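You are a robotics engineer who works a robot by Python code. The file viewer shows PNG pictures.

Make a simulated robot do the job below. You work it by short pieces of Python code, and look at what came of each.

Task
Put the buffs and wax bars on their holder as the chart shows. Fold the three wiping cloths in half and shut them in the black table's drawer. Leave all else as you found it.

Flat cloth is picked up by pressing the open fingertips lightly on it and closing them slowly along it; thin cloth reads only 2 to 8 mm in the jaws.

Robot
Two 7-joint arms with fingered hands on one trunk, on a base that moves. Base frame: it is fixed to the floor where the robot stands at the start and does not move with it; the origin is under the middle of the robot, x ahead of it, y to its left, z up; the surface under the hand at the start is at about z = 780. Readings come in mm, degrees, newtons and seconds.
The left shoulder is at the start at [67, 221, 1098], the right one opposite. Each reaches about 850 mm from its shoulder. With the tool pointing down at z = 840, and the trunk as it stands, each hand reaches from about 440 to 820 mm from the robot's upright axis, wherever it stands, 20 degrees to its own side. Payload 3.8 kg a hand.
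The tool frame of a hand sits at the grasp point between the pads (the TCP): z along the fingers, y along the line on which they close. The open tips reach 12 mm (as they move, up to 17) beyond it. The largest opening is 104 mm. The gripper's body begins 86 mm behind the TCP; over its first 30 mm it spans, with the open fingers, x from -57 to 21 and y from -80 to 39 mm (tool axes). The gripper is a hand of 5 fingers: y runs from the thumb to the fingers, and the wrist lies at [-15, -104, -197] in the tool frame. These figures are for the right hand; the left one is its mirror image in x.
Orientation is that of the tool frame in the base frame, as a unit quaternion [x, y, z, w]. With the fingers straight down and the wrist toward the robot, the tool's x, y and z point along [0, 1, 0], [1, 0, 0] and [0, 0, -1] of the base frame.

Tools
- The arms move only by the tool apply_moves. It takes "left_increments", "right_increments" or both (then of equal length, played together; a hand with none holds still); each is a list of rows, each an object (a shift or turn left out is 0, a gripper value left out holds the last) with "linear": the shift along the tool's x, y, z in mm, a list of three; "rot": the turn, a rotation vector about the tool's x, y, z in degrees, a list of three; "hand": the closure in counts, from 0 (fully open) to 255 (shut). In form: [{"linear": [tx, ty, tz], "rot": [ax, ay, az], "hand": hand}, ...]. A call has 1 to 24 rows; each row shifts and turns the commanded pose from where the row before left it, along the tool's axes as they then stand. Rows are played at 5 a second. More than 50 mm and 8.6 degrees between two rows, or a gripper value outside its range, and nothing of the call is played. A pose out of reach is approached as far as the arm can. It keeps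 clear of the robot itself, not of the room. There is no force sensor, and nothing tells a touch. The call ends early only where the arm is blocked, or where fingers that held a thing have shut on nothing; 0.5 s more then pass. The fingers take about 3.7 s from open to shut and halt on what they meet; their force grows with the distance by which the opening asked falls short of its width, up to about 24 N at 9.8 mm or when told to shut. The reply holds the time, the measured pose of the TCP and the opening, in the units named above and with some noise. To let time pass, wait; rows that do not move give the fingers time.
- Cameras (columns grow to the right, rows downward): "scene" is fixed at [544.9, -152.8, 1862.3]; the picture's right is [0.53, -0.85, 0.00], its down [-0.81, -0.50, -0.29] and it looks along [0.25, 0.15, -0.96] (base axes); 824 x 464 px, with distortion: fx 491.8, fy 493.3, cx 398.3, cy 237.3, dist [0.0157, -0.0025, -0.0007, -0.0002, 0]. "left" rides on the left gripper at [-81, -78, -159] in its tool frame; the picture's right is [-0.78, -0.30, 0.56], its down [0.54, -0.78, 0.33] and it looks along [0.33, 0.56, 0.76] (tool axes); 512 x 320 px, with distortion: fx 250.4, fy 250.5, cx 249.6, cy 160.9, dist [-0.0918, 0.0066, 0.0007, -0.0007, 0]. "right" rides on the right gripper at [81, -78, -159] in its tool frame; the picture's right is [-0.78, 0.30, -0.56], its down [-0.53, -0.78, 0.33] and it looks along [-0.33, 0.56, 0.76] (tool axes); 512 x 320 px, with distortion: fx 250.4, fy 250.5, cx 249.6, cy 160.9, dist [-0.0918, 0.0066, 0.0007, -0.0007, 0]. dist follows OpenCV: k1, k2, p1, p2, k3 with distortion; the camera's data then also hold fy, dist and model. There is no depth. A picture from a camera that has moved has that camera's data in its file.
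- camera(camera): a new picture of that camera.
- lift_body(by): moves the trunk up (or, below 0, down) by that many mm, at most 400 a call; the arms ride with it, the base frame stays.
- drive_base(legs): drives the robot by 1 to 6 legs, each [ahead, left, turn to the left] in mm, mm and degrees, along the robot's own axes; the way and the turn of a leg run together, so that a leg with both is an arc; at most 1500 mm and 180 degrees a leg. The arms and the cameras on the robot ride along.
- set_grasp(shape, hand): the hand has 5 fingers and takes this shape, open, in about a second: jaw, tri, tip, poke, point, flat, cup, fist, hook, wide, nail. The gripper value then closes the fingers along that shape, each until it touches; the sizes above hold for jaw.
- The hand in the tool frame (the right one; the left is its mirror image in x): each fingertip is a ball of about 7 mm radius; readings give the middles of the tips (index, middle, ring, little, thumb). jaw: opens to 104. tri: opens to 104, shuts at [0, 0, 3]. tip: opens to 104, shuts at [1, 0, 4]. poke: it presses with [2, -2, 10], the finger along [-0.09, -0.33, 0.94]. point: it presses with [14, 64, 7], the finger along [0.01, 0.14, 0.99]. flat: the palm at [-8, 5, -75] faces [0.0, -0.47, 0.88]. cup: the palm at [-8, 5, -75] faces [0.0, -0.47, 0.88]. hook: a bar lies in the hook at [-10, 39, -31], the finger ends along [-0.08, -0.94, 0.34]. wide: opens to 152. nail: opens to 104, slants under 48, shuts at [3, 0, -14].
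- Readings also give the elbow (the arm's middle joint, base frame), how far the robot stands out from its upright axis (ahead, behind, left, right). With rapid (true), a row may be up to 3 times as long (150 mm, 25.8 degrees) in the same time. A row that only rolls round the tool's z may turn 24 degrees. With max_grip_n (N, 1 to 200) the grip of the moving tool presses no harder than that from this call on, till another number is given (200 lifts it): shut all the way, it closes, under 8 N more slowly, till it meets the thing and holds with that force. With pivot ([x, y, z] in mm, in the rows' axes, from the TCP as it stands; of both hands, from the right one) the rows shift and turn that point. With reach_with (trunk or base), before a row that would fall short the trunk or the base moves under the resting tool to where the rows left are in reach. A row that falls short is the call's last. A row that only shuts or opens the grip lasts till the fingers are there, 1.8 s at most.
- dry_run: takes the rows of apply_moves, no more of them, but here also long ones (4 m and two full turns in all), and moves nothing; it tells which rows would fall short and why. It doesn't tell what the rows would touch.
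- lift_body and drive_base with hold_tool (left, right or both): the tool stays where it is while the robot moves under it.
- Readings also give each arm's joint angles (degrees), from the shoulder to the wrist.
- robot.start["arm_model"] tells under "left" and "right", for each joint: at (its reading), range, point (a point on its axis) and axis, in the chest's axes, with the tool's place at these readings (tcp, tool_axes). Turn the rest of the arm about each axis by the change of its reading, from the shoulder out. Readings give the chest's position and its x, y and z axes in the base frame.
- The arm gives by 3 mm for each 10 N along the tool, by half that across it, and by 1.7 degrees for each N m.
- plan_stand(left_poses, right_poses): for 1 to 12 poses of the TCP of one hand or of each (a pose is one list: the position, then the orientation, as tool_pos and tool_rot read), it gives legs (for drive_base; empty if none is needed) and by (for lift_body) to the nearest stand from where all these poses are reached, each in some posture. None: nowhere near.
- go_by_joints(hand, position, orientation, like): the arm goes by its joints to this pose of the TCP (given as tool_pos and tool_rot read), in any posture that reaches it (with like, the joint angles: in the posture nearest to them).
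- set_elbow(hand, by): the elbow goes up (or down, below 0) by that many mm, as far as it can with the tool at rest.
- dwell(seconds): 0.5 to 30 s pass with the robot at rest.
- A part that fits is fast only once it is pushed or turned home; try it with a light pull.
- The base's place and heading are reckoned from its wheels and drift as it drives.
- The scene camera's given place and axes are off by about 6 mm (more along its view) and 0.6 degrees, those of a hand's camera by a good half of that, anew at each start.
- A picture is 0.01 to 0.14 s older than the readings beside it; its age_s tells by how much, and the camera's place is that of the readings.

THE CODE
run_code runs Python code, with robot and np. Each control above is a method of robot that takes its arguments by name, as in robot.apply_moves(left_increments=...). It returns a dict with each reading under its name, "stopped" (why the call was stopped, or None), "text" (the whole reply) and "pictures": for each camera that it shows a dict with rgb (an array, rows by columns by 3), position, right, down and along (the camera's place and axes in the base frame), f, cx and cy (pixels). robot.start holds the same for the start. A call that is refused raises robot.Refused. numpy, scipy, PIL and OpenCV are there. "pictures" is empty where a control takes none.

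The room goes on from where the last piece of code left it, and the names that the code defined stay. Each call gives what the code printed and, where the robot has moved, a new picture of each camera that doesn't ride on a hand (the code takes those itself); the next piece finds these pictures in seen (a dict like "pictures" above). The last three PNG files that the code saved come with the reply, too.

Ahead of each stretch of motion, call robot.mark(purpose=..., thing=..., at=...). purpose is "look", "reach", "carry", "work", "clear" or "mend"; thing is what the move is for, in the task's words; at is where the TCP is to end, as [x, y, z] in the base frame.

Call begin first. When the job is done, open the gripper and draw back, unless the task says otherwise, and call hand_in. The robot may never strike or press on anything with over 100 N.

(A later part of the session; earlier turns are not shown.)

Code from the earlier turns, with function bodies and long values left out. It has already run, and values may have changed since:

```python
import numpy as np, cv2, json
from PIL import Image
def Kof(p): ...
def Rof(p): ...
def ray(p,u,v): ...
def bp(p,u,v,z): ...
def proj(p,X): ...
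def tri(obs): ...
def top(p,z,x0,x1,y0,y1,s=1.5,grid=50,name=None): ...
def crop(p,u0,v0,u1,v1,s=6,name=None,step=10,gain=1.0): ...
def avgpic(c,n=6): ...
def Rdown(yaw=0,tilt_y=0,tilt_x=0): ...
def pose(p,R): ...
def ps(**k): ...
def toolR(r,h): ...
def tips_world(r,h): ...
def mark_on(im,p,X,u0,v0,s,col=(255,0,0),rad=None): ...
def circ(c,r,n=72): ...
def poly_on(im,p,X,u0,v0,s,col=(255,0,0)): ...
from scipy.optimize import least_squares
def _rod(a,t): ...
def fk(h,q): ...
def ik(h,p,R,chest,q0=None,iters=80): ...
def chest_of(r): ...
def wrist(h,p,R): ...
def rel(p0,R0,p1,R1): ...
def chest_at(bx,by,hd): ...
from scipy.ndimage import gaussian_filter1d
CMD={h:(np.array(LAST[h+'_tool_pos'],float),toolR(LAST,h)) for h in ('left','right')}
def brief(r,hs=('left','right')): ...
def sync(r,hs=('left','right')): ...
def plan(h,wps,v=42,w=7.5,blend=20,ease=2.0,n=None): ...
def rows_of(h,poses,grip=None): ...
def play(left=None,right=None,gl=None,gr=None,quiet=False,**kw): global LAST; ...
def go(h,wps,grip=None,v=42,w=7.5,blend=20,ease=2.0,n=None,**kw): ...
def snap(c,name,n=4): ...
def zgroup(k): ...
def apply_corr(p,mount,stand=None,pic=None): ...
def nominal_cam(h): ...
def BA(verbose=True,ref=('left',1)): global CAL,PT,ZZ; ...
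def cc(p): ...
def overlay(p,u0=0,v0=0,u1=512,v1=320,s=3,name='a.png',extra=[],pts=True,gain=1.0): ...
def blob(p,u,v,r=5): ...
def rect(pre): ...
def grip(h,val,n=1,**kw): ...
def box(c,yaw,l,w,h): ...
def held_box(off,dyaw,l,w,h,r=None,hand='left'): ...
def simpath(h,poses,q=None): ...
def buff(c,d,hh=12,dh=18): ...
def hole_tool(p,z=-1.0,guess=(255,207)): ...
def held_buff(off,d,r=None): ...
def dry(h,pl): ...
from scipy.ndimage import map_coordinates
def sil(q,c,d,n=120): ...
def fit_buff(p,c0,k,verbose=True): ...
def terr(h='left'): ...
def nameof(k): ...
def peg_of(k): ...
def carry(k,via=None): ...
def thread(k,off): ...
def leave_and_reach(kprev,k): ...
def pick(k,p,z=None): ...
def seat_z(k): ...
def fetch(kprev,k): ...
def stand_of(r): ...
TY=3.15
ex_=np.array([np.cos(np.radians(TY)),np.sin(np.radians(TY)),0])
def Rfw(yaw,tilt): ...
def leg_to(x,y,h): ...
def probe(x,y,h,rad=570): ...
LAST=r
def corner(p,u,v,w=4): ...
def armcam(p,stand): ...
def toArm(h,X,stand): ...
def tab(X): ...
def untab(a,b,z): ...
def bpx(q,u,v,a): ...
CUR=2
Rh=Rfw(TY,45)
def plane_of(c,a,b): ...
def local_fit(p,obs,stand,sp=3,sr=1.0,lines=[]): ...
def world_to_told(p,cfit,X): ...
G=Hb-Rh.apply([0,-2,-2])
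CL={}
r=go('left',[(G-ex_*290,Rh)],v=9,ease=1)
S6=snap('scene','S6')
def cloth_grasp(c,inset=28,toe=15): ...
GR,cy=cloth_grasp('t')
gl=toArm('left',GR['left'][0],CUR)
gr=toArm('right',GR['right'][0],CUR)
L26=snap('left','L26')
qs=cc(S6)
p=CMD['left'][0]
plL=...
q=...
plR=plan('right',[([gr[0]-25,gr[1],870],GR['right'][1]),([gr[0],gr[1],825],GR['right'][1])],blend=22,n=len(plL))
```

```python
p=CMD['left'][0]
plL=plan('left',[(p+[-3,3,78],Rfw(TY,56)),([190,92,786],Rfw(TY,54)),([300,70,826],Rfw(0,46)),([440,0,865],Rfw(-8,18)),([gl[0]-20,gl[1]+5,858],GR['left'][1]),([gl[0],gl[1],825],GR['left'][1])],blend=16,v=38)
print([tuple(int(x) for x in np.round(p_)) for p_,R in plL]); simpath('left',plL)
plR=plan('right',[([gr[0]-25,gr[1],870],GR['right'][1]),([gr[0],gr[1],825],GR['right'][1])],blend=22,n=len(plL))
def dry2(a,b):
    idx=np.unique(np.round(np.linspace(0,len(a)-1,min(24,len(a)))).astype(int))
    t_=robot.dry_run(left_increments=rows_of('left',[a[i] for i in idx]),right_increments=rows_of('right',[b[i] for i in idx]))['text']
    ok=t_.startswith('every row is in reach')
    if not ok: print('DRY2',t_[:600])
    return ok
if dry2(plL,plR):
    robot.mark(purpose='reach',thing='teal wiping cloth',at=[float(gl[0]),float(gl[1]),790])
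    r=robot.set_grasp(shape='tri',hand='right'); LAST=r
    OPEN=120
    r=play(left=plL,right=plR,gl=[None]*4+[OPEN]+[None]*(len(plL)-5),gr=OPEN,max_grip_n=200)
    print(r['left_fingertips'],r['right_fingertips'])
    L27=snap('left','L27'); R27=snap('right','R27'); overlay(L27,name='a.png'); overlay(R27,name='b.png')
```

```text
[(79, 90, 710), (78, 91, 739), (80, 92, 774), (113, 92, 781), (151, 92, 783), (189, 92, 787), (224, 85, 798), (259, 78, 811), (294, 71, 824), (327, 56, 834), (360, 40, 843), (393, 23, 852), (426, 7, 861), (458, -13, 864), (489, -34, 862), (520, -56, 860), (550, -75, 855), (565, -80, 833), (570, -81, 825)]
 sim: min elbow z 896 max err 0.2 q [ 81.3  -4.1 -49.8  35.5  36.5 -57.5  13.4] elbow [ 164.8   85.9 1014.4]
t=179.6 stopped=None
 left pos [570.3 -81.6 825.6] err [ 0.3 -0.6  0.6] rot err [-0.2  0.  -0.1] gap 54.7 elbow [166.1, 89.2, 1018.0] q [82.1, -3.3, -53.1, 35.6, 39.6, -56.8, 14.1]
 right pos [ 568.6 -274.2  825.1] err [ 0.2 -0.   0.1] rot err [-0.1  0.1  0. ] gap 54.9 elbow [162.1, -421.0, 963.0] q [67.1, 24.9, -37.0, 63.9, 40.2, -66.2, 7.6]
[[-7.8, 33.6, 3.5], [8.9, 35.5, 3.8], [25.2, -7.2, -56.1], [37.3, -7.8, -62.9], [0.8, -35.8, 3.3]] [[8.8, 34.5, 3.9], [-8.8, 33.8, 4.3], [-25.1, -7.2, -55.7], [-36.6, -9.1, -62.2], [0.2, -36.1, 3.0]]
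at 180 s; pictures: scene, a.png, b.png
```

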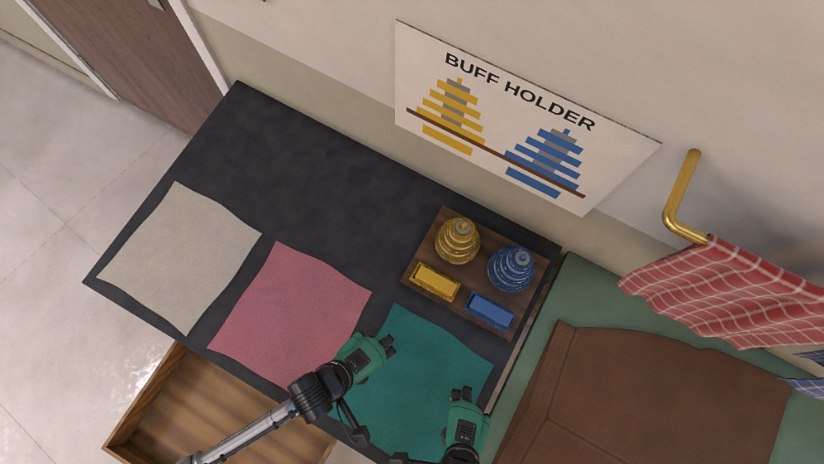

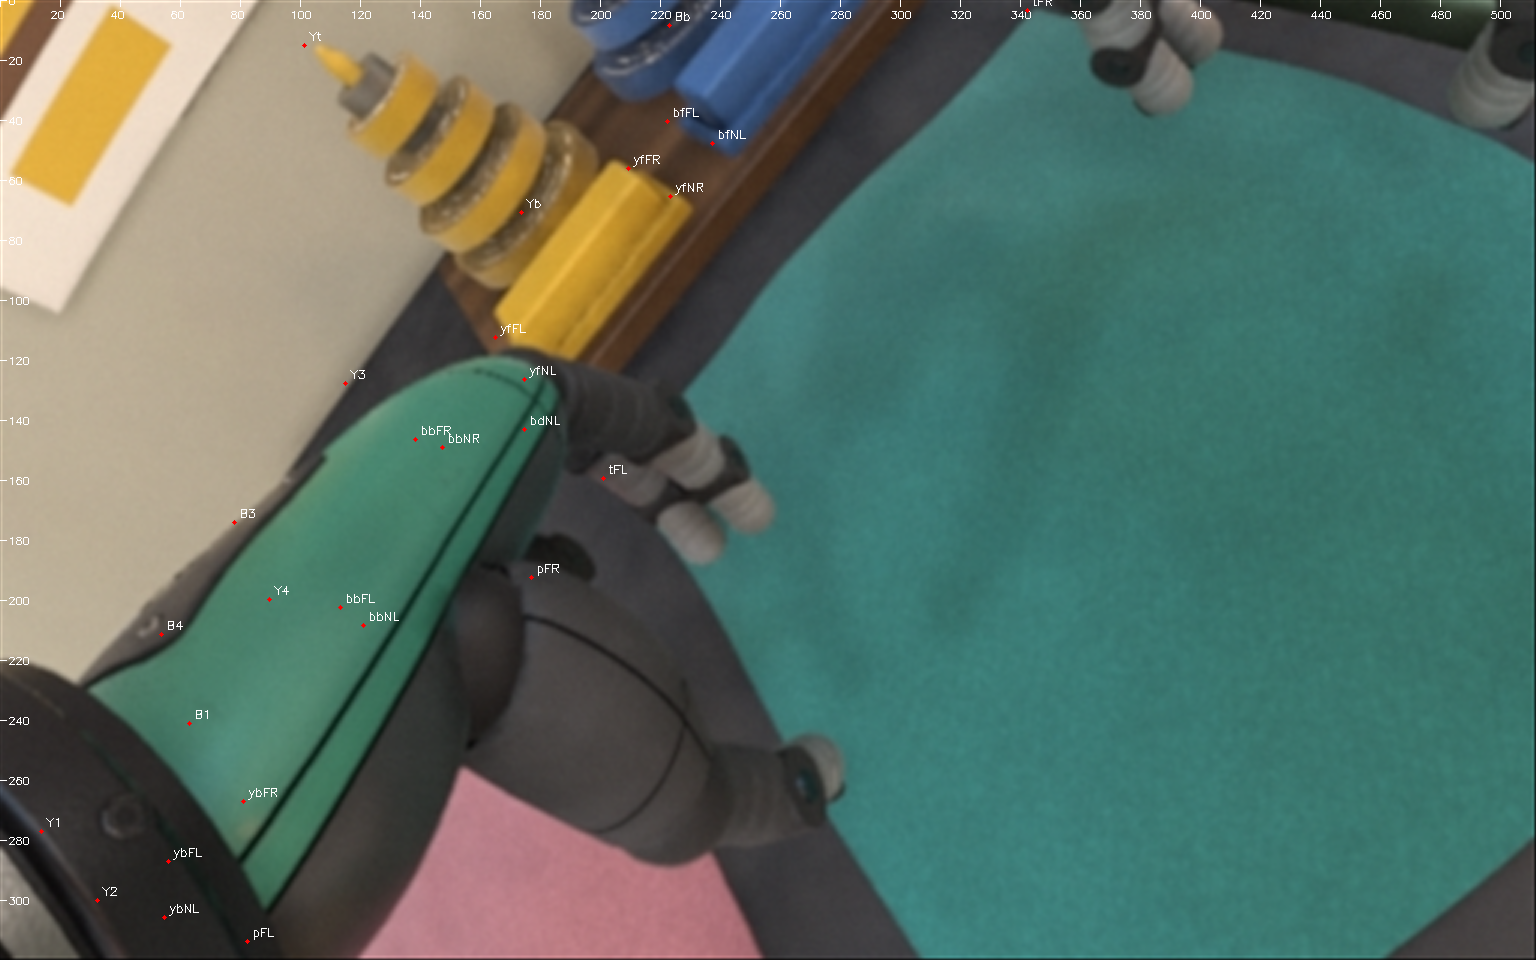

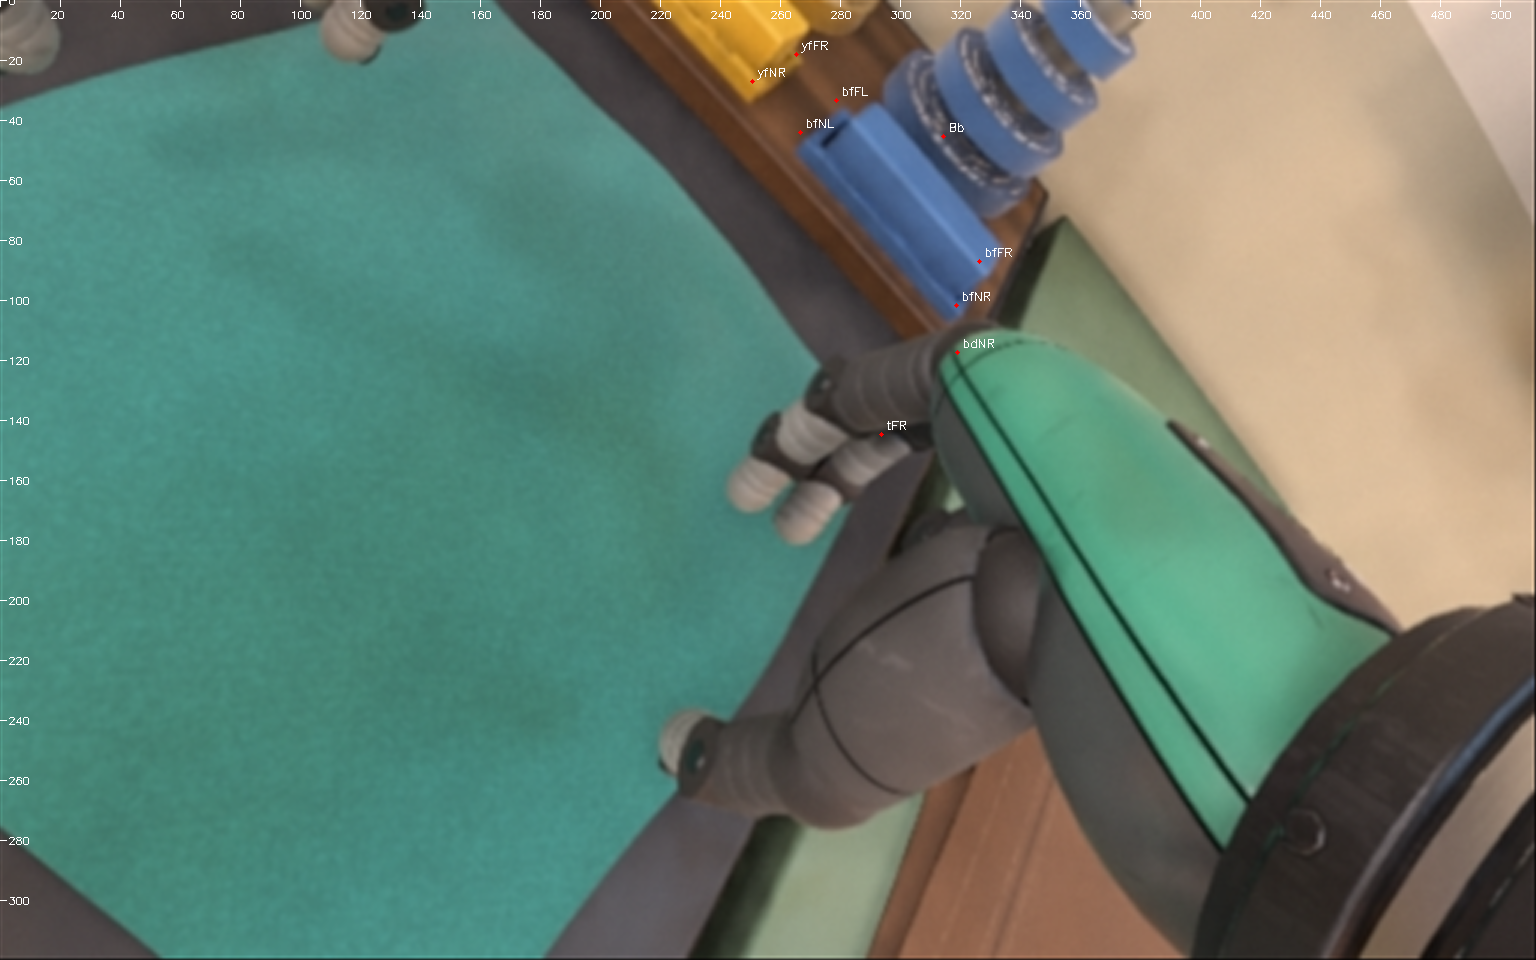

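```python
ZC=780.7
def score(rgb,c):
    a=rgb.astype(np.float32); R_,G_,B_=a[...,0],a[...,1],a[...,2]
    return {'t':G_-R_,'p':R_-G_,'w':(R_+G_)/2}[c]
def outline(c,S):
    q=cc(S); s=2; x0,x1,y0,y1=380,740,-330,580
    im=top(q,ZC,x0,x1,y0,y1,s,grid=0); sc=cv2.GaussianBlur(score(im,c),(0,0),1)
    ctr=np.mean(list(CL[c].values()),0); seed=(int((x1-ctr[0])*s),int((y1-ctr[1])*s))
    inside=np.median(sc[seed[0]-150:seed[0]+150,seed[1]-150:seed[1]+150]); out=np.median(sc[2:20,seed[1]-100:seed[1]+100])
    m=(sc>(inside+out)/2).astype(np.uint8); n,lab=cv2.connectedComponents(m); m=(lab==lab[seed]).astype(np.uint8)
    ct=max(cv2.findContours(m,cv2.RETR_EXTERNAL,cv2.CHAIN_APPROX_NONE)[0],key=len)[:,0].astype(float)
    X=np.stack([x1-ct[:,1]/s,y1-ct[:,0]/s,np.full(len(ct),ZC)],1); X=gaussian_filter1d(X,4,axis=0,mode='wrap')[::8]
    uv=proj(q,X); return X,(uv[:,1]<461)
OUT={c:outline(c,S6) for c in 'tpw'}
def fit_cloth(p,c,stand,show=None,extra=[]):
    base=armcam(p,stand); X,ok=OUT[c]; sc=cv2.GaussianBlur(score(p['rgb'],c),(0,0),.7); x=np.zeros(6); ctr=X.mean(0)
    for it,w in enumerate((12,5,3)):
        cam=apply_corr(base,np.zeros(6),None,x); uv=proj(cam,X); E=[]; cu=proj(cam,ctr)[0]
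        for i in range(len(X)):
            u,v=uv[i]
            if not ok[i] or not(6<u<505 and 6<v<313): continue
            tn=uv[(i+1)%len(X)]-uv[i-1]; nn=np.array([tn[1],-tn[0]])/np.linalg.norm(tn)
            if nn@(uv[i]-cu)<0: nn=-nn
            um=u if p['cam']=='left' else 500-u
            if um<288 and v>105 and not(um>262 and v<235) and not(v>292 and um>150): continue
            s=np.arange(-w,w+.01,.1); pr=map_coordinates(sc,[v+s*nn[1],u+s*nn[0]],order=1,mode='nearest'); gr_=-np.gradient(gaussian_filter1d(pr,3)); m=np.argmax(gr_)
            if 3<m<len(s)-4 and gr_[m]>0.7: E.append((i,nn,uv[i]+s[m]*nn))
        idx=[e[0] for e in E]; N=np.array([e[1] for e in E]); T=np.array([e[2] for e in E])
        def f(x):
            cam=apply_corr(base,np.zeros(6),None,x); out=[x/np.array([4,4,3,.5,.5,.6]),((proj(cam,X[idx])-T)*N).sum(1)/1.5]
            if extra: out.append(((proj(cam,[a for a,b in extra])-np.array([b for a,b in extra]))/0.8).ravel())
            return np.concatenate(out)
        s_=least_squares(f,x,loss='soft_l1',f_scale=.7); x=s_.x
    cam=apply_corr(base,np.zeros(6),None,x)
    print(' fit',p['cam'],np.round(x,2),'n',len(E),'med',round(float(np.median(np.abs(s_.fun[6:]))*1.5),2))
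    if show:
        im=crop(p,0,0,512,320,2,step=40)
        for u,v in proj(cam,X): cv2.circle(im,(int(u*2),int(v*2)),1,(255,0,0),-1)
        for u,v in T: cv2.circle(im,(int(u*2),int(v*2)),1,(255,255,0),-1)
        Image.fromarray(im).save(show)
    return cam
cl=fit_cloth(L27,'t',2,'a.png',[(PT['Yt'],(105.8,16))]); cr=fit_cloth(R27,'t',2,'b.png')
TL=world_to_told(L27,cl,GR['left'][0]); TR=world_to_told(R27,cr,GR['right'][0]); print(TL,gl,TR,gr)
X,ok=OUT['t']
for y in (-77,-272): 
    m=np.abs(X[:,1]-y)<6; print(y,np.round(X[m,0]))
m=np.abs(X[:,0]-569)<4; print(X[m,1])
```

```text
fit left [ 0.7 -0.2 -0.6 -0.  -0.5 -0.2] n 77 med 0.18
 fit right [ 0.7  1.5 -0.6  0.   0.3  0.1] n 78 med 0.17
[567.4 -80.5 780.4] [570.  -81.  780.6] [ 568.6 -275.9  782.9] [ 568.4 -274.2  781.8]
-77 [704. 704. 704. 437. 437. 438.]
-272 [460. 462. 465. 704. 704. 704.]
[ -49.2  -49.  -301.9 -302. ]
at 180 s; pictures: a.png, b.png
```

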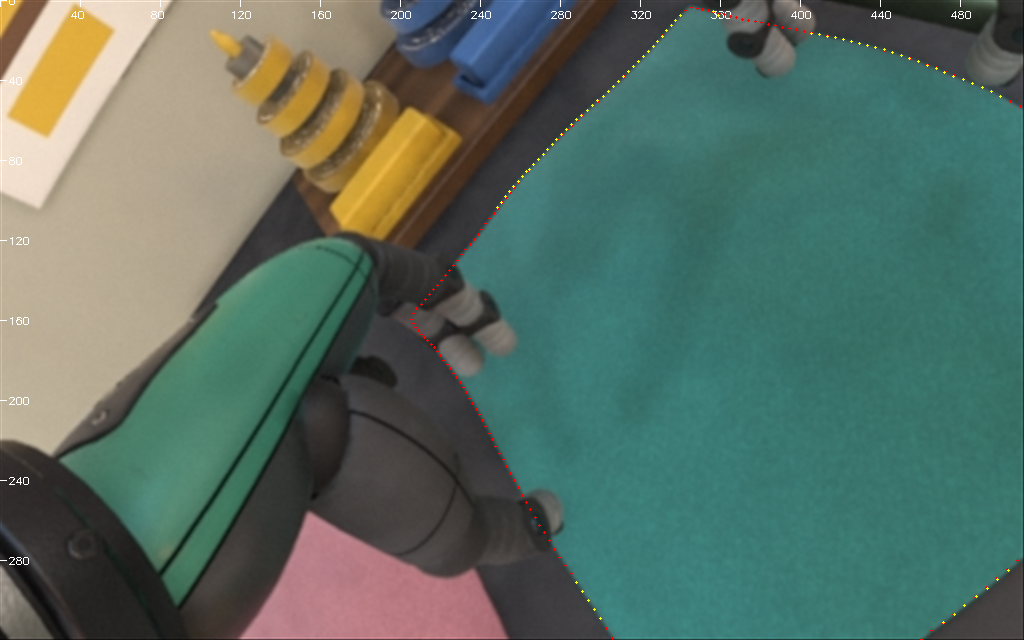

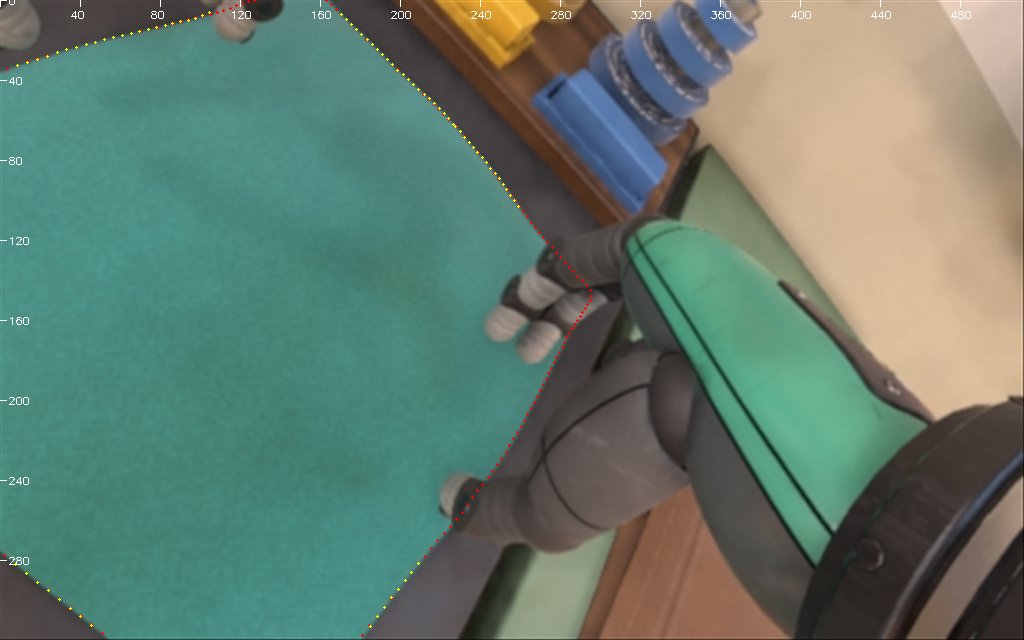

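```python
def go2(wl,wr,gl=None,gr=None,v=42,w=7.5,blend=20,ease=2.0,n=None,check=True,**kw):
    if n is None: n=max(len(plan('left',wl,v,w,blend,ease)),len(plan('right',wr,v,w,blend,ease)))
    a=plan('left',wl,v,w,blend,ease,n); b=plan('right',wr,v,w,blend,ease,n)
    if check and not dry2(a,b): return None
    return play(left=a,right=b,gl=gl,gr=gr,**kw)
def tips(): print(' L',LAST['left_fingertips'][:2],LAST['left_fingertips'][4],' R',LAST['right_fingertips'][:2],LAST['right_fingertips'][4])
RL,RR=GR['left'][1],GR['right'][1]
pL=TL+[2,0,8.0]-terr('left'); pR=TR+[2,0,7.8]-terr('right')
r=go2([(pL,RL)],[(pR,RR)],v=12,ease=2); tips()
L28=snap('left','L28'); R28=snap('right','R28')
a=overlay(L28,180,120,350,300,5,None,pts=False); b=overlay(R28,150,120,320,300,5,None,pts=False); Image.fromarray(np.hstack([a,b])).save('a.png')
```

```text
t=181.1 stopped=None
 left pos [569.5 -80.1 788.3] err [ 0.4 -0.2  0.5] rot err [-0.2 -0.1 -0.1] gap 54.7 elbow [166.0, 88.1, 1017.9] q [83.3, -2.7, -66.4, 31.5, 50.1, -49.5, 16.4]
 right pos [ 570.2 -275.4  792.4] err [-0.2  0.5  1.8] rot err [-0.1  0.1 -0.1] gap 55.2 elbow [158.1, -417.0, 954.1] q [65.3, 24.0, -37.5, 60.9, 39.7, -62.1, 6.5]
 L [[-7.8, 33.6, 3.5], [8.9, 35.5, 3.8]] [0.8, -35.8, 3.3]  R [[8.8, 34.5, 3.9], [-8.8, 33.8, 4.3]] [0.2, -36.1, 3.0]
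at 181 s; pictures: scene, a.png
```

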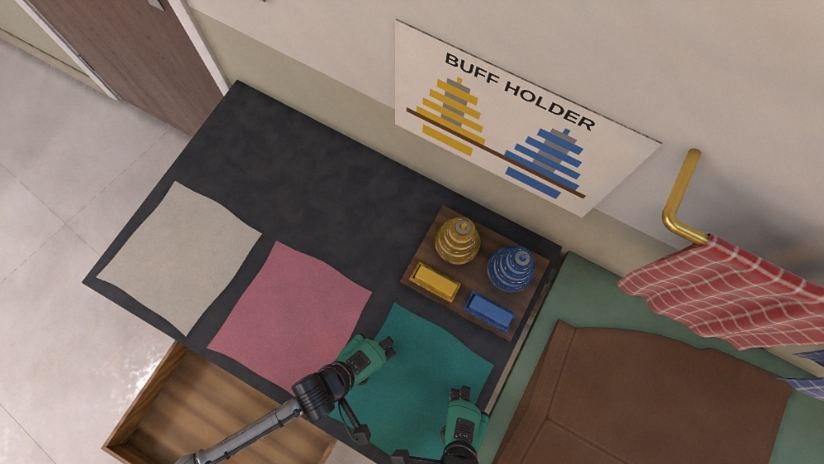

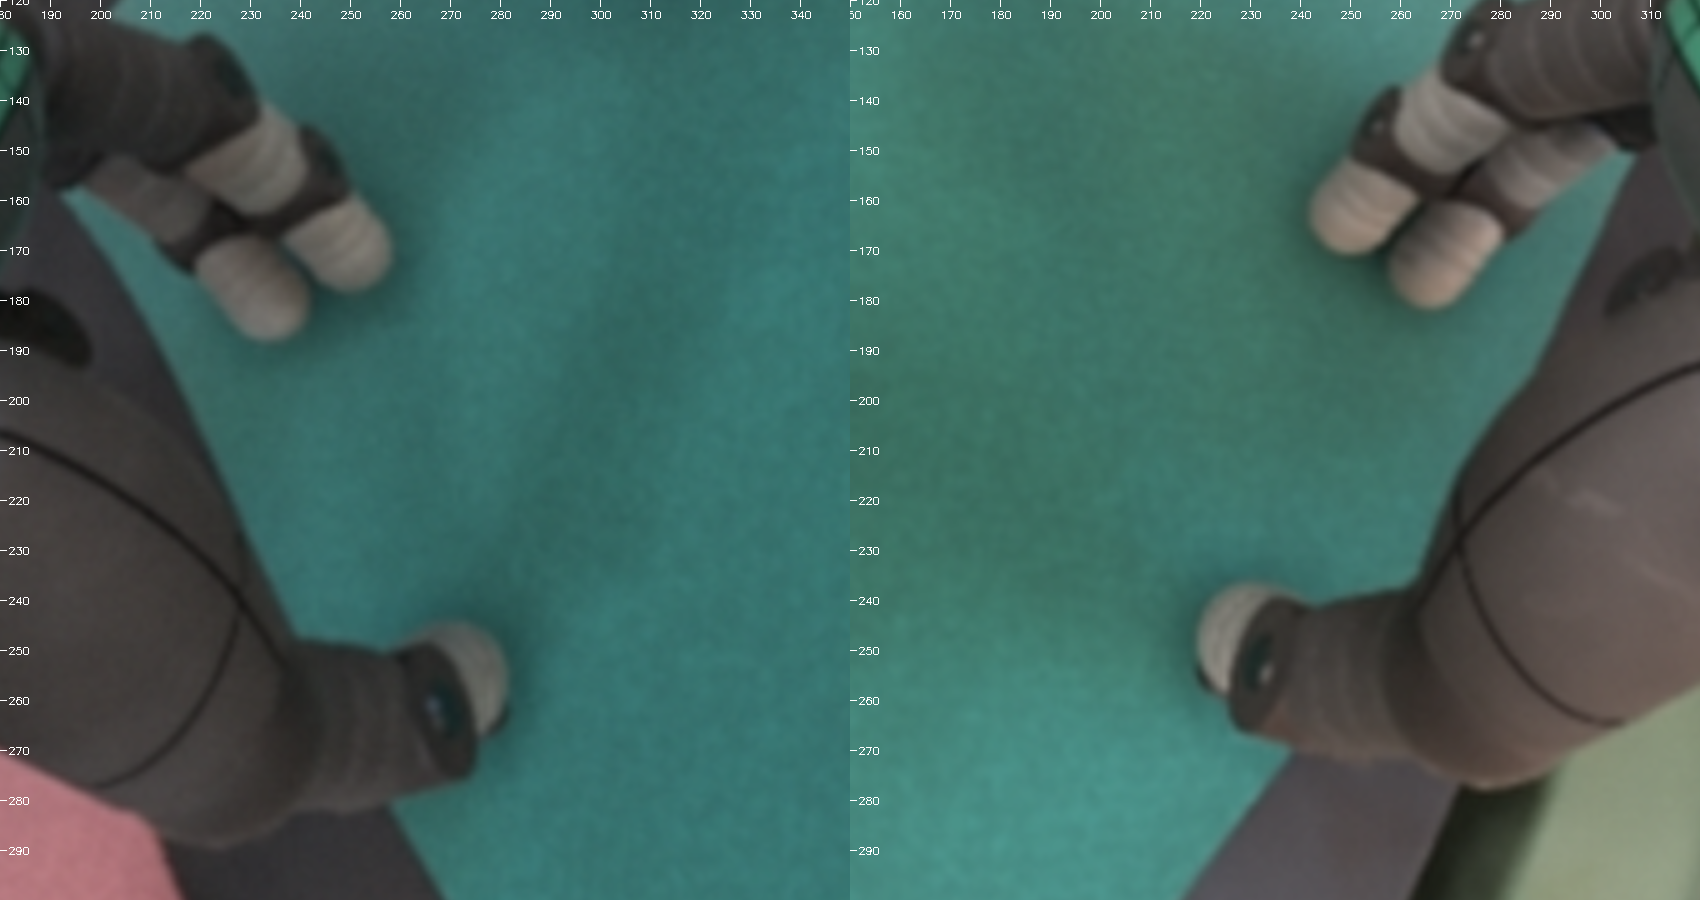

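```python
pL=pL+[0,0,-2.5]; pR=pR+[0,0,-0.5]
r=play(left=[(pL,RL)],right=[(pR,RR)]); tips()
```

```text
t=181.5 stopped=None
 left pos [569.4 -80.  787.9] err [ 0.3 -0.1  2.6] rot err [-0.2 -0.1 -0.1] gap 54.7 elbow [165.9, 87.0, 1017.9] q [83.4, -3.0, -66.2, 30.8, 50.2, -49.3, 16.0]
 right pos [ 569.7 -275.7  792.3] err [-0.7  0.2  2.2] rot err [ 0.   0.2 -0.1] gap 54.7 elbow [158.7, -417.0, 954.0] q [65.3, 24.0, -37.5, 60.8, 39.7, -62.1, 6.5]
 L [[-7.8, 33.6, 3.5], [8.9, 35.5, 3.8]] [0.1, -35.5, 2.9]  R [[8.8, 34.5, 3.9], [-8.8, 33.8, 4.3]] [0.2, -35.5, 3.9]
at 182 s; pictures: scene
```

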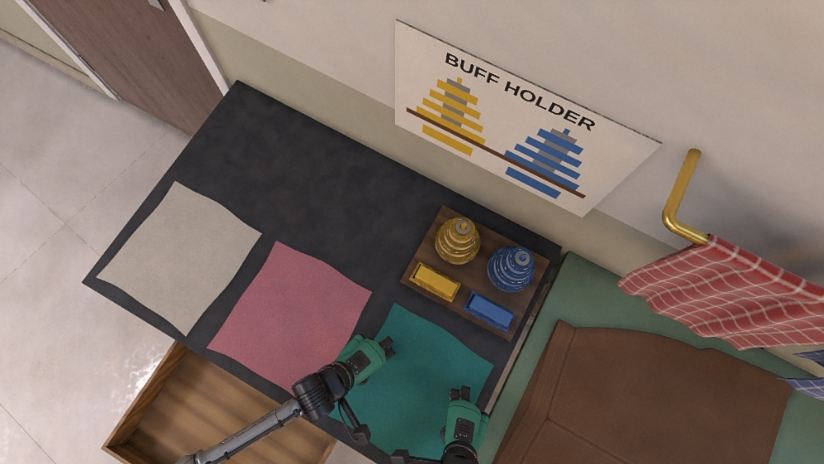

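```python
def pinch(start=120):
    g=list(range(start+11,222,11))+[255]; n=len(g)
    r=play(left=[CMD['left']]*n,right=[CMD['right']]*n,gl=g,gr=g); tips(); return r
robot.mark(purpose='work',thing='teal wiping cloth',at=[float(x) for x in pL])
r=pinch()
L29=snap('left','L29'); R29=snap('right','R29')
overlay(L29,name='a.png',pts=False,s=2); overlay(R29,name='b.png',pts=False,s=2)
```

```text
STOPPED clock: 183.0
left_tool_pos: [569.2, -80.3, 787.2]
left_tool_rot: [0.791, 0.611, 0.003, 0.006]
left_finger_gap: 34.3
left_shape: tri
left_fingertips: [[-8.5, 21.0, 2.5], [9.3, 21.8, 2.2], [25.2, -6.7, -59.8], [36.0, -8.2, -64.8], [-1.0, -17.7, 0.3]]
left_joint angles: [83.4, -2.8, -66.2, 31.3, 50.2, -49.9, 16.3]
left_elbow: [166.1, 88.3, 1018.1]
right_tool_pos: [570.7, -275.1, 792.5]
right_tool_rot: [0.607, 0.795, 0.006, 0.004]
right_finger_gap: 47.0
right_shape: tri
right_fingertips: [[8.7, 29.2, 4.1], [-9.1, 30.4, 4.6], [-25.7, -7.0, -54.8], [-35.3, -8.0, -62.0], [-0.1, -33.1, 2.7]]
right_joint angles: [65.3, 24.0, -37.5, 61.0, 39.7, -62.2, 6.6]
right_elbow: [158.7, -417.0, 954.0]
left joints allow a turn about the tool's z of: [10.0, -30.0]
right joints allow a turn about the tool's z of: [80.0, -40.0]
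trunk travel left (down, up): [-180.0, 276.0]
robot x, y, heading: [-166.4, -115.6, 3.9]
stands out: [800.0, 370.0, 340.0, 400.0]
chest position: [-137.8, -114.7, 1104.5]
chest axes: [[0.9772, 0.0717, -0.1998], [-0.0732, 0.9973, -0.0001], [0.1993, 0.0147, 0.9798]]
stopped in row 2 (right hand): the held thing left the tool; the commanded pose is now the measured one
t=183.0 stopped=stopped in row 2 (right hand): the held thing left the tool; the commanded pose is now the measured one
 left pos [569.2 -80.3 787.2] err [ 0.1 -0.4  1.9] rot err [-0.1  0.3  0. ] gap 34.3 elbow [166.1, 88.3, 1018.1] q [83.4, -2.8, -66.2, 31.3, 50.2, -49.9, 16.3]
 right pos [ 570.7 -275.1  792.5] err [0.3 0.8 2.4] rot err [ 0.   0.2 -0.1] gap 47.0 elbow [158.7, -417.0, 954.0] q [65.3, 24.0, -37.5, 61.0, 39.7, -62.2, 6.6]
 L [[-8.5, 21.0, 2.5], [9.3, 21.8, 2.2]] [-1.0, -17.7, 0.3]  R [[8.7, 29.2, 4.1], [-9.1, 30.4, 4.6]] [-0.1, -33.1, 2.7]
at 183 s; pictures: scene, a.png, b.png
```

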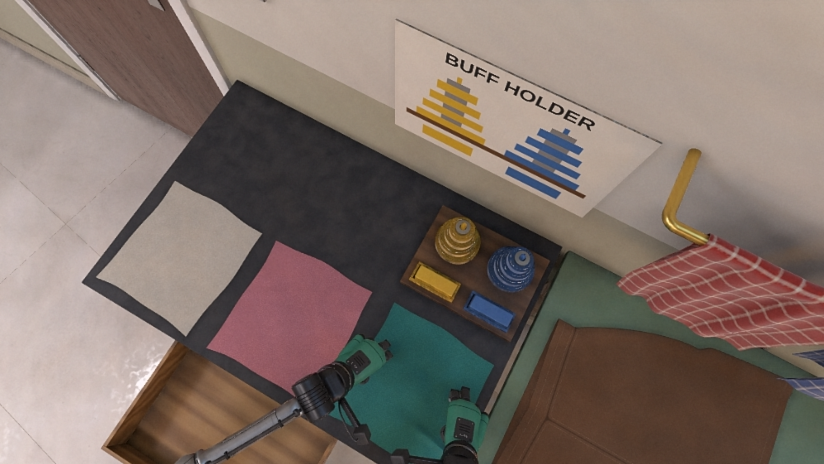

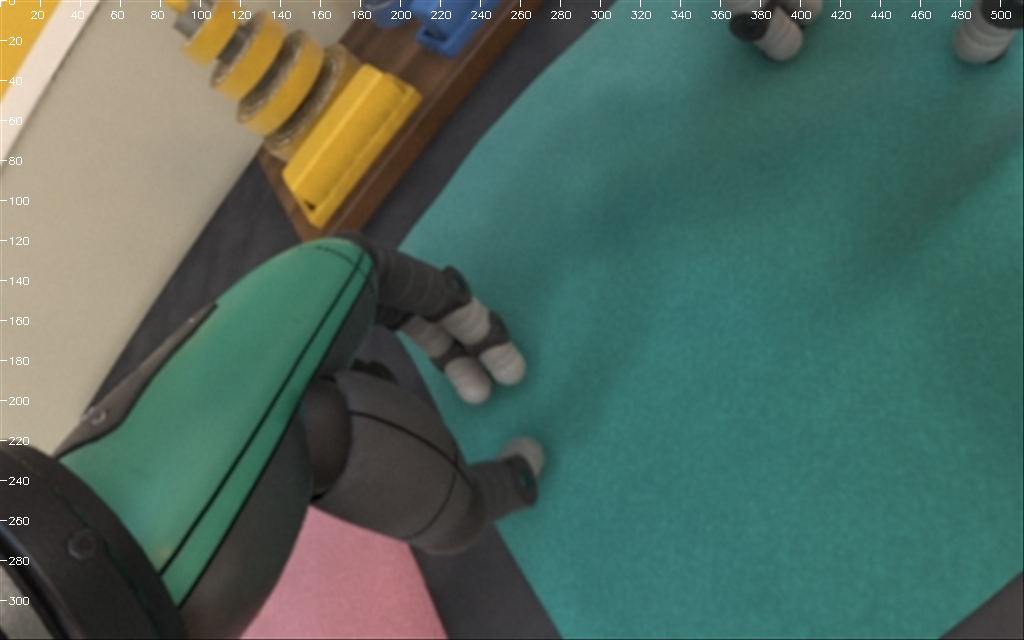

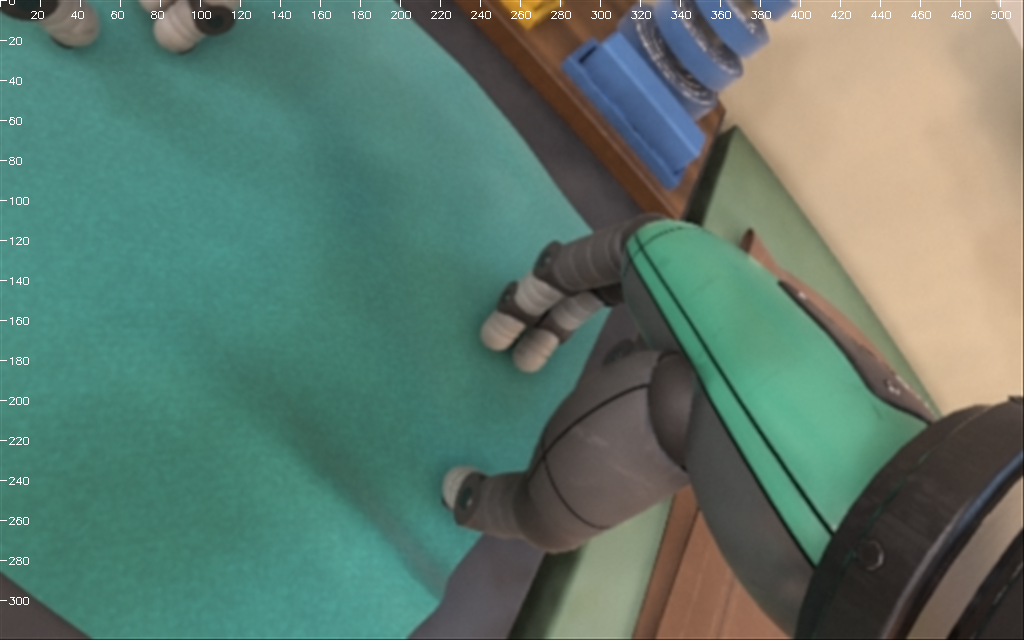

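```python
def with_outline(p,cam,c,s=3,box_=(0,0,512,320)):
    u0,v0,u1,v1=box_; im=crop(p,u0,v0,u1,v1,s,step=40,gain=1.3)
    for u,v in proj(cam,OUT[c][0]): cv2.circle(im,(int((u-u0)*s),int((v-v0)*s)),1,(255,0,0),-1)
    return im
def refit(p,pref,cref):
    """camera of picture p with the local correction found for picture pref"""
    c0=cc(pref); dR=Rof(cref).T@Rof(c0); q=cc(p); q['position']=q['position']+(cref['position']-c0['position'])
    for k in('right','down','along'): q[k]=dR@q[k]
    return q
Image.fromarray(with_outline(L29,refit(L29,L27,cl),'t')).save('a.png'); Image.fromarray(with_outline(R29,refit(R29,R27,cr),'t')).save('b.png')
S7=snap('scene','S7'); Image.fromarray(with_outline(S7,cc(S7),'t',6,(310,290,510,464))).save('c.png')
r=robot.camera(camera='left'); print(r.keys())
```

```text
dict_keys(['stopped', 'text', 'taken', 'pictures'])
at 184 s; pictures: a.png, b.png, c.png
```

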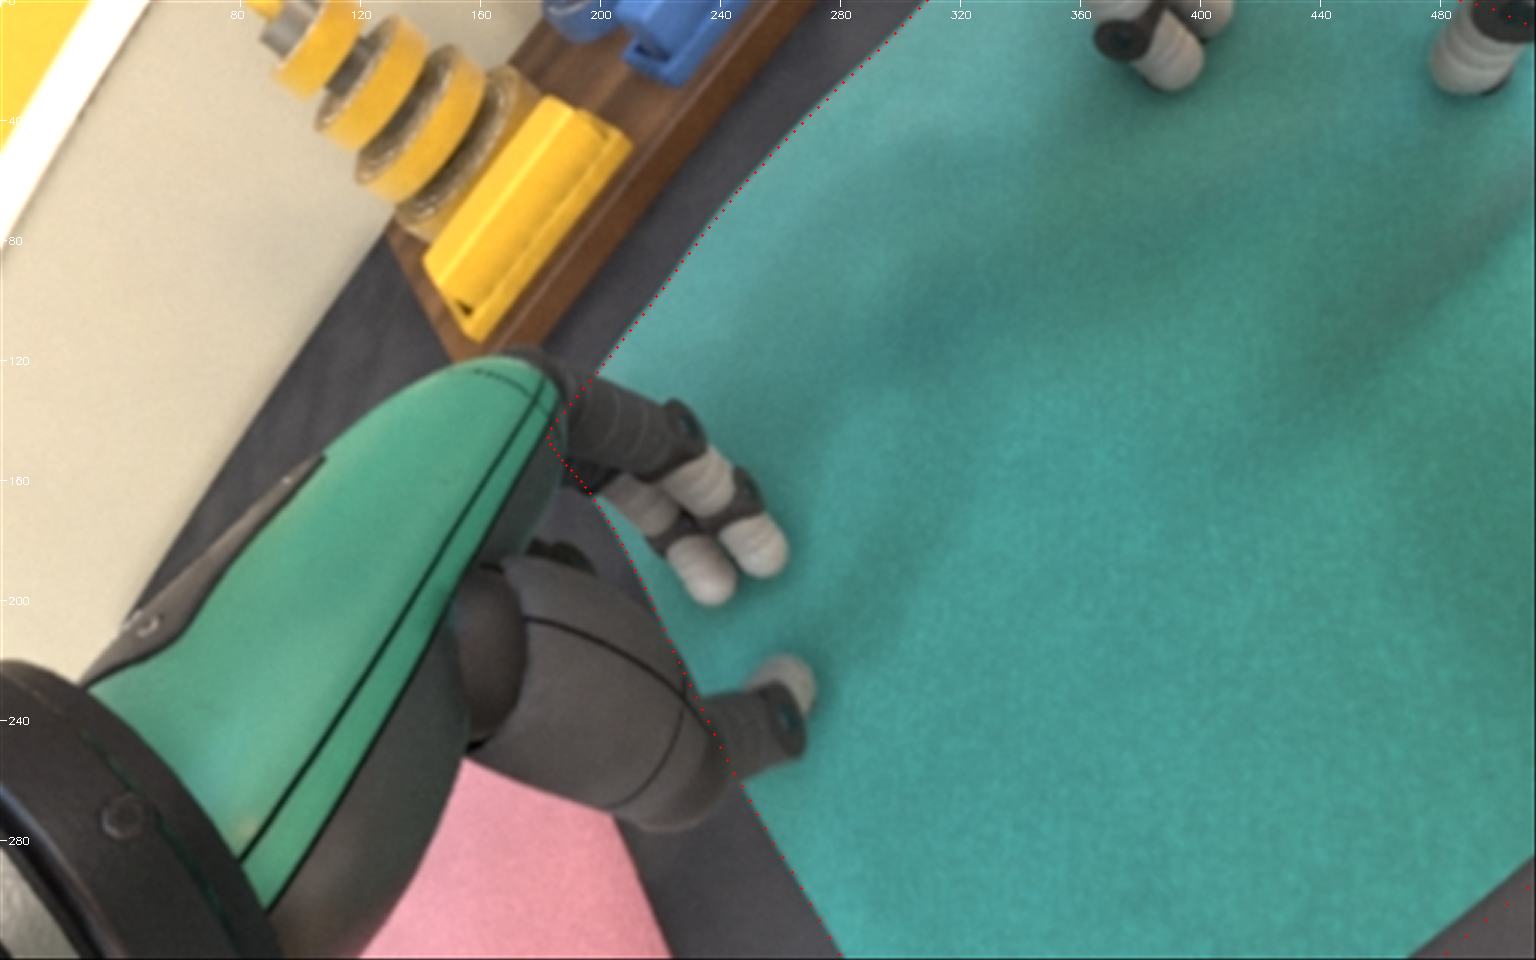

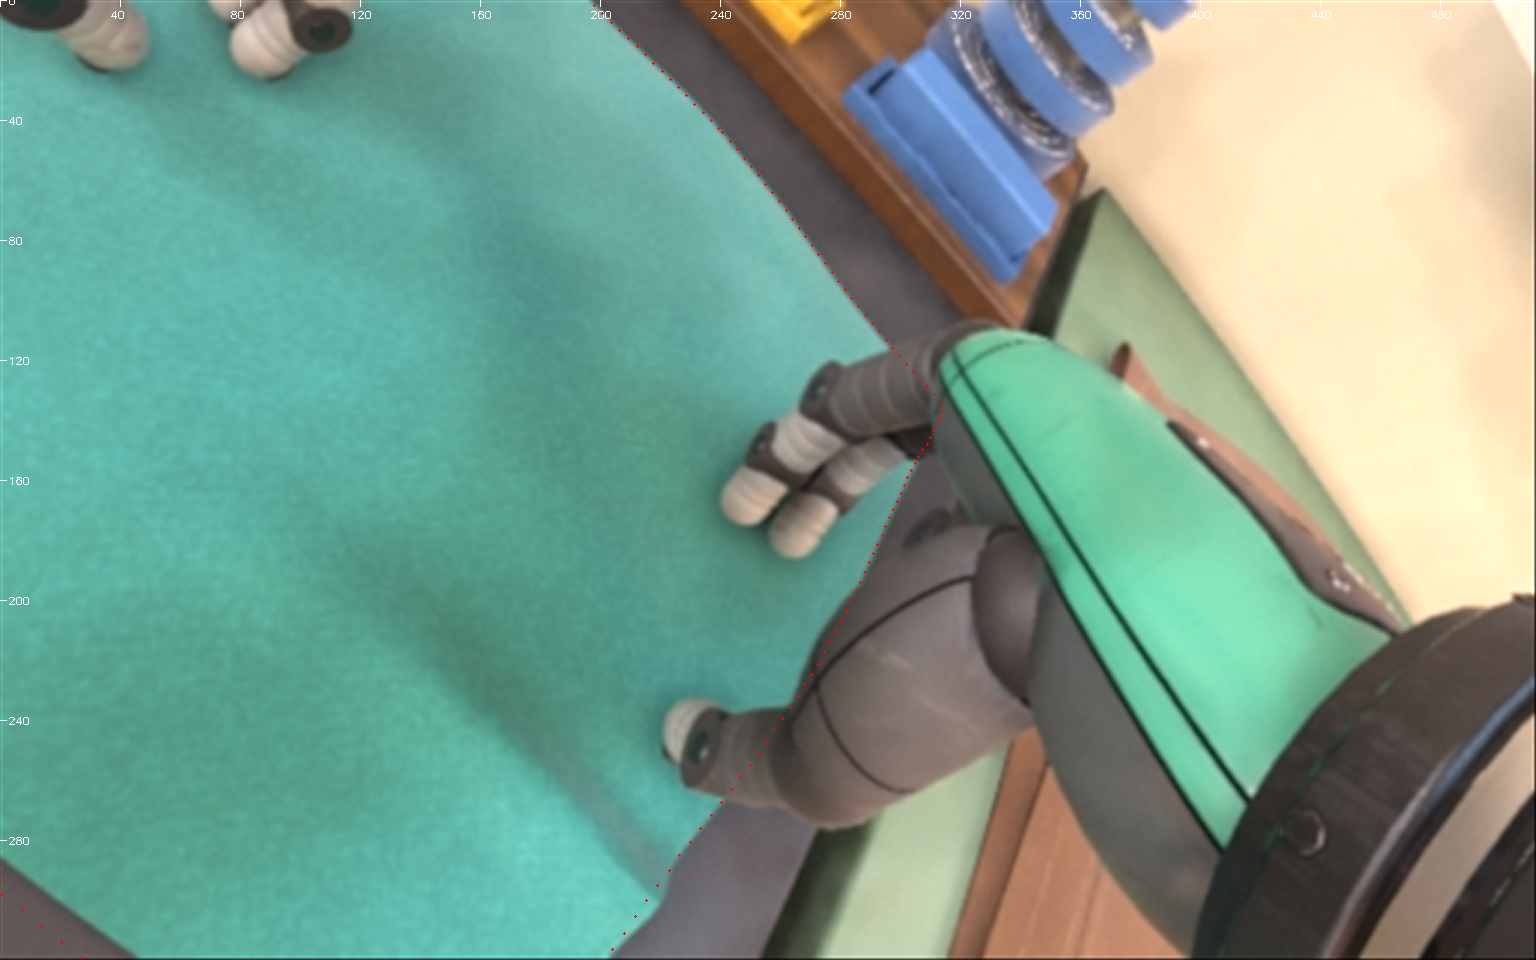

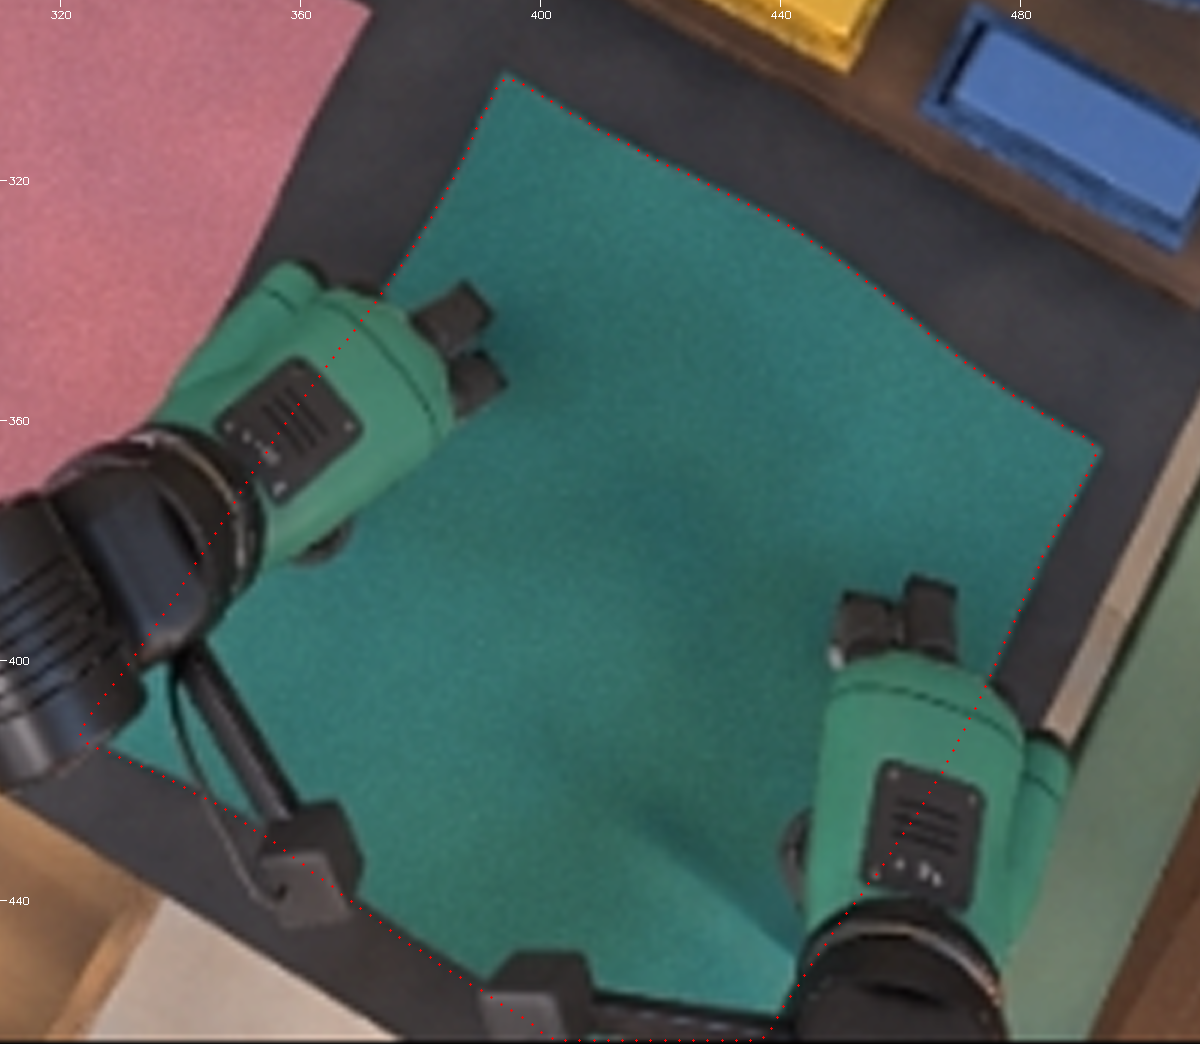

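```python
L30=snap('left','L30'); R30=snap('right','R30')
a=with_outline(R28,refit(R28,R27,cr),'t',2); b=with_outline(R30,refit(R30,R27,cr),'t',2); Image.fromarray(np.vstack([a,b])).save('a.png')
a=with_outline(L28,refit(L28,L27,cl),'t',2); b=with_outline(L30,refit(L30,L27,cl),'t',2); Image.fromarray(np.vstack([a,b])).save('b.png')
print(L30['position']-L29['position'],R30['position']-R29['position'],L29['position']-L28['position'],R29['position']-R28['position'])
```

```text
[-0.1 -0.1  0.4] [-0.1  0.  -0.1] [ 0.5 -0.1 -0.2] [0.5 0.4 0.2]
at 184 s; pictures: a.png, b.png
```

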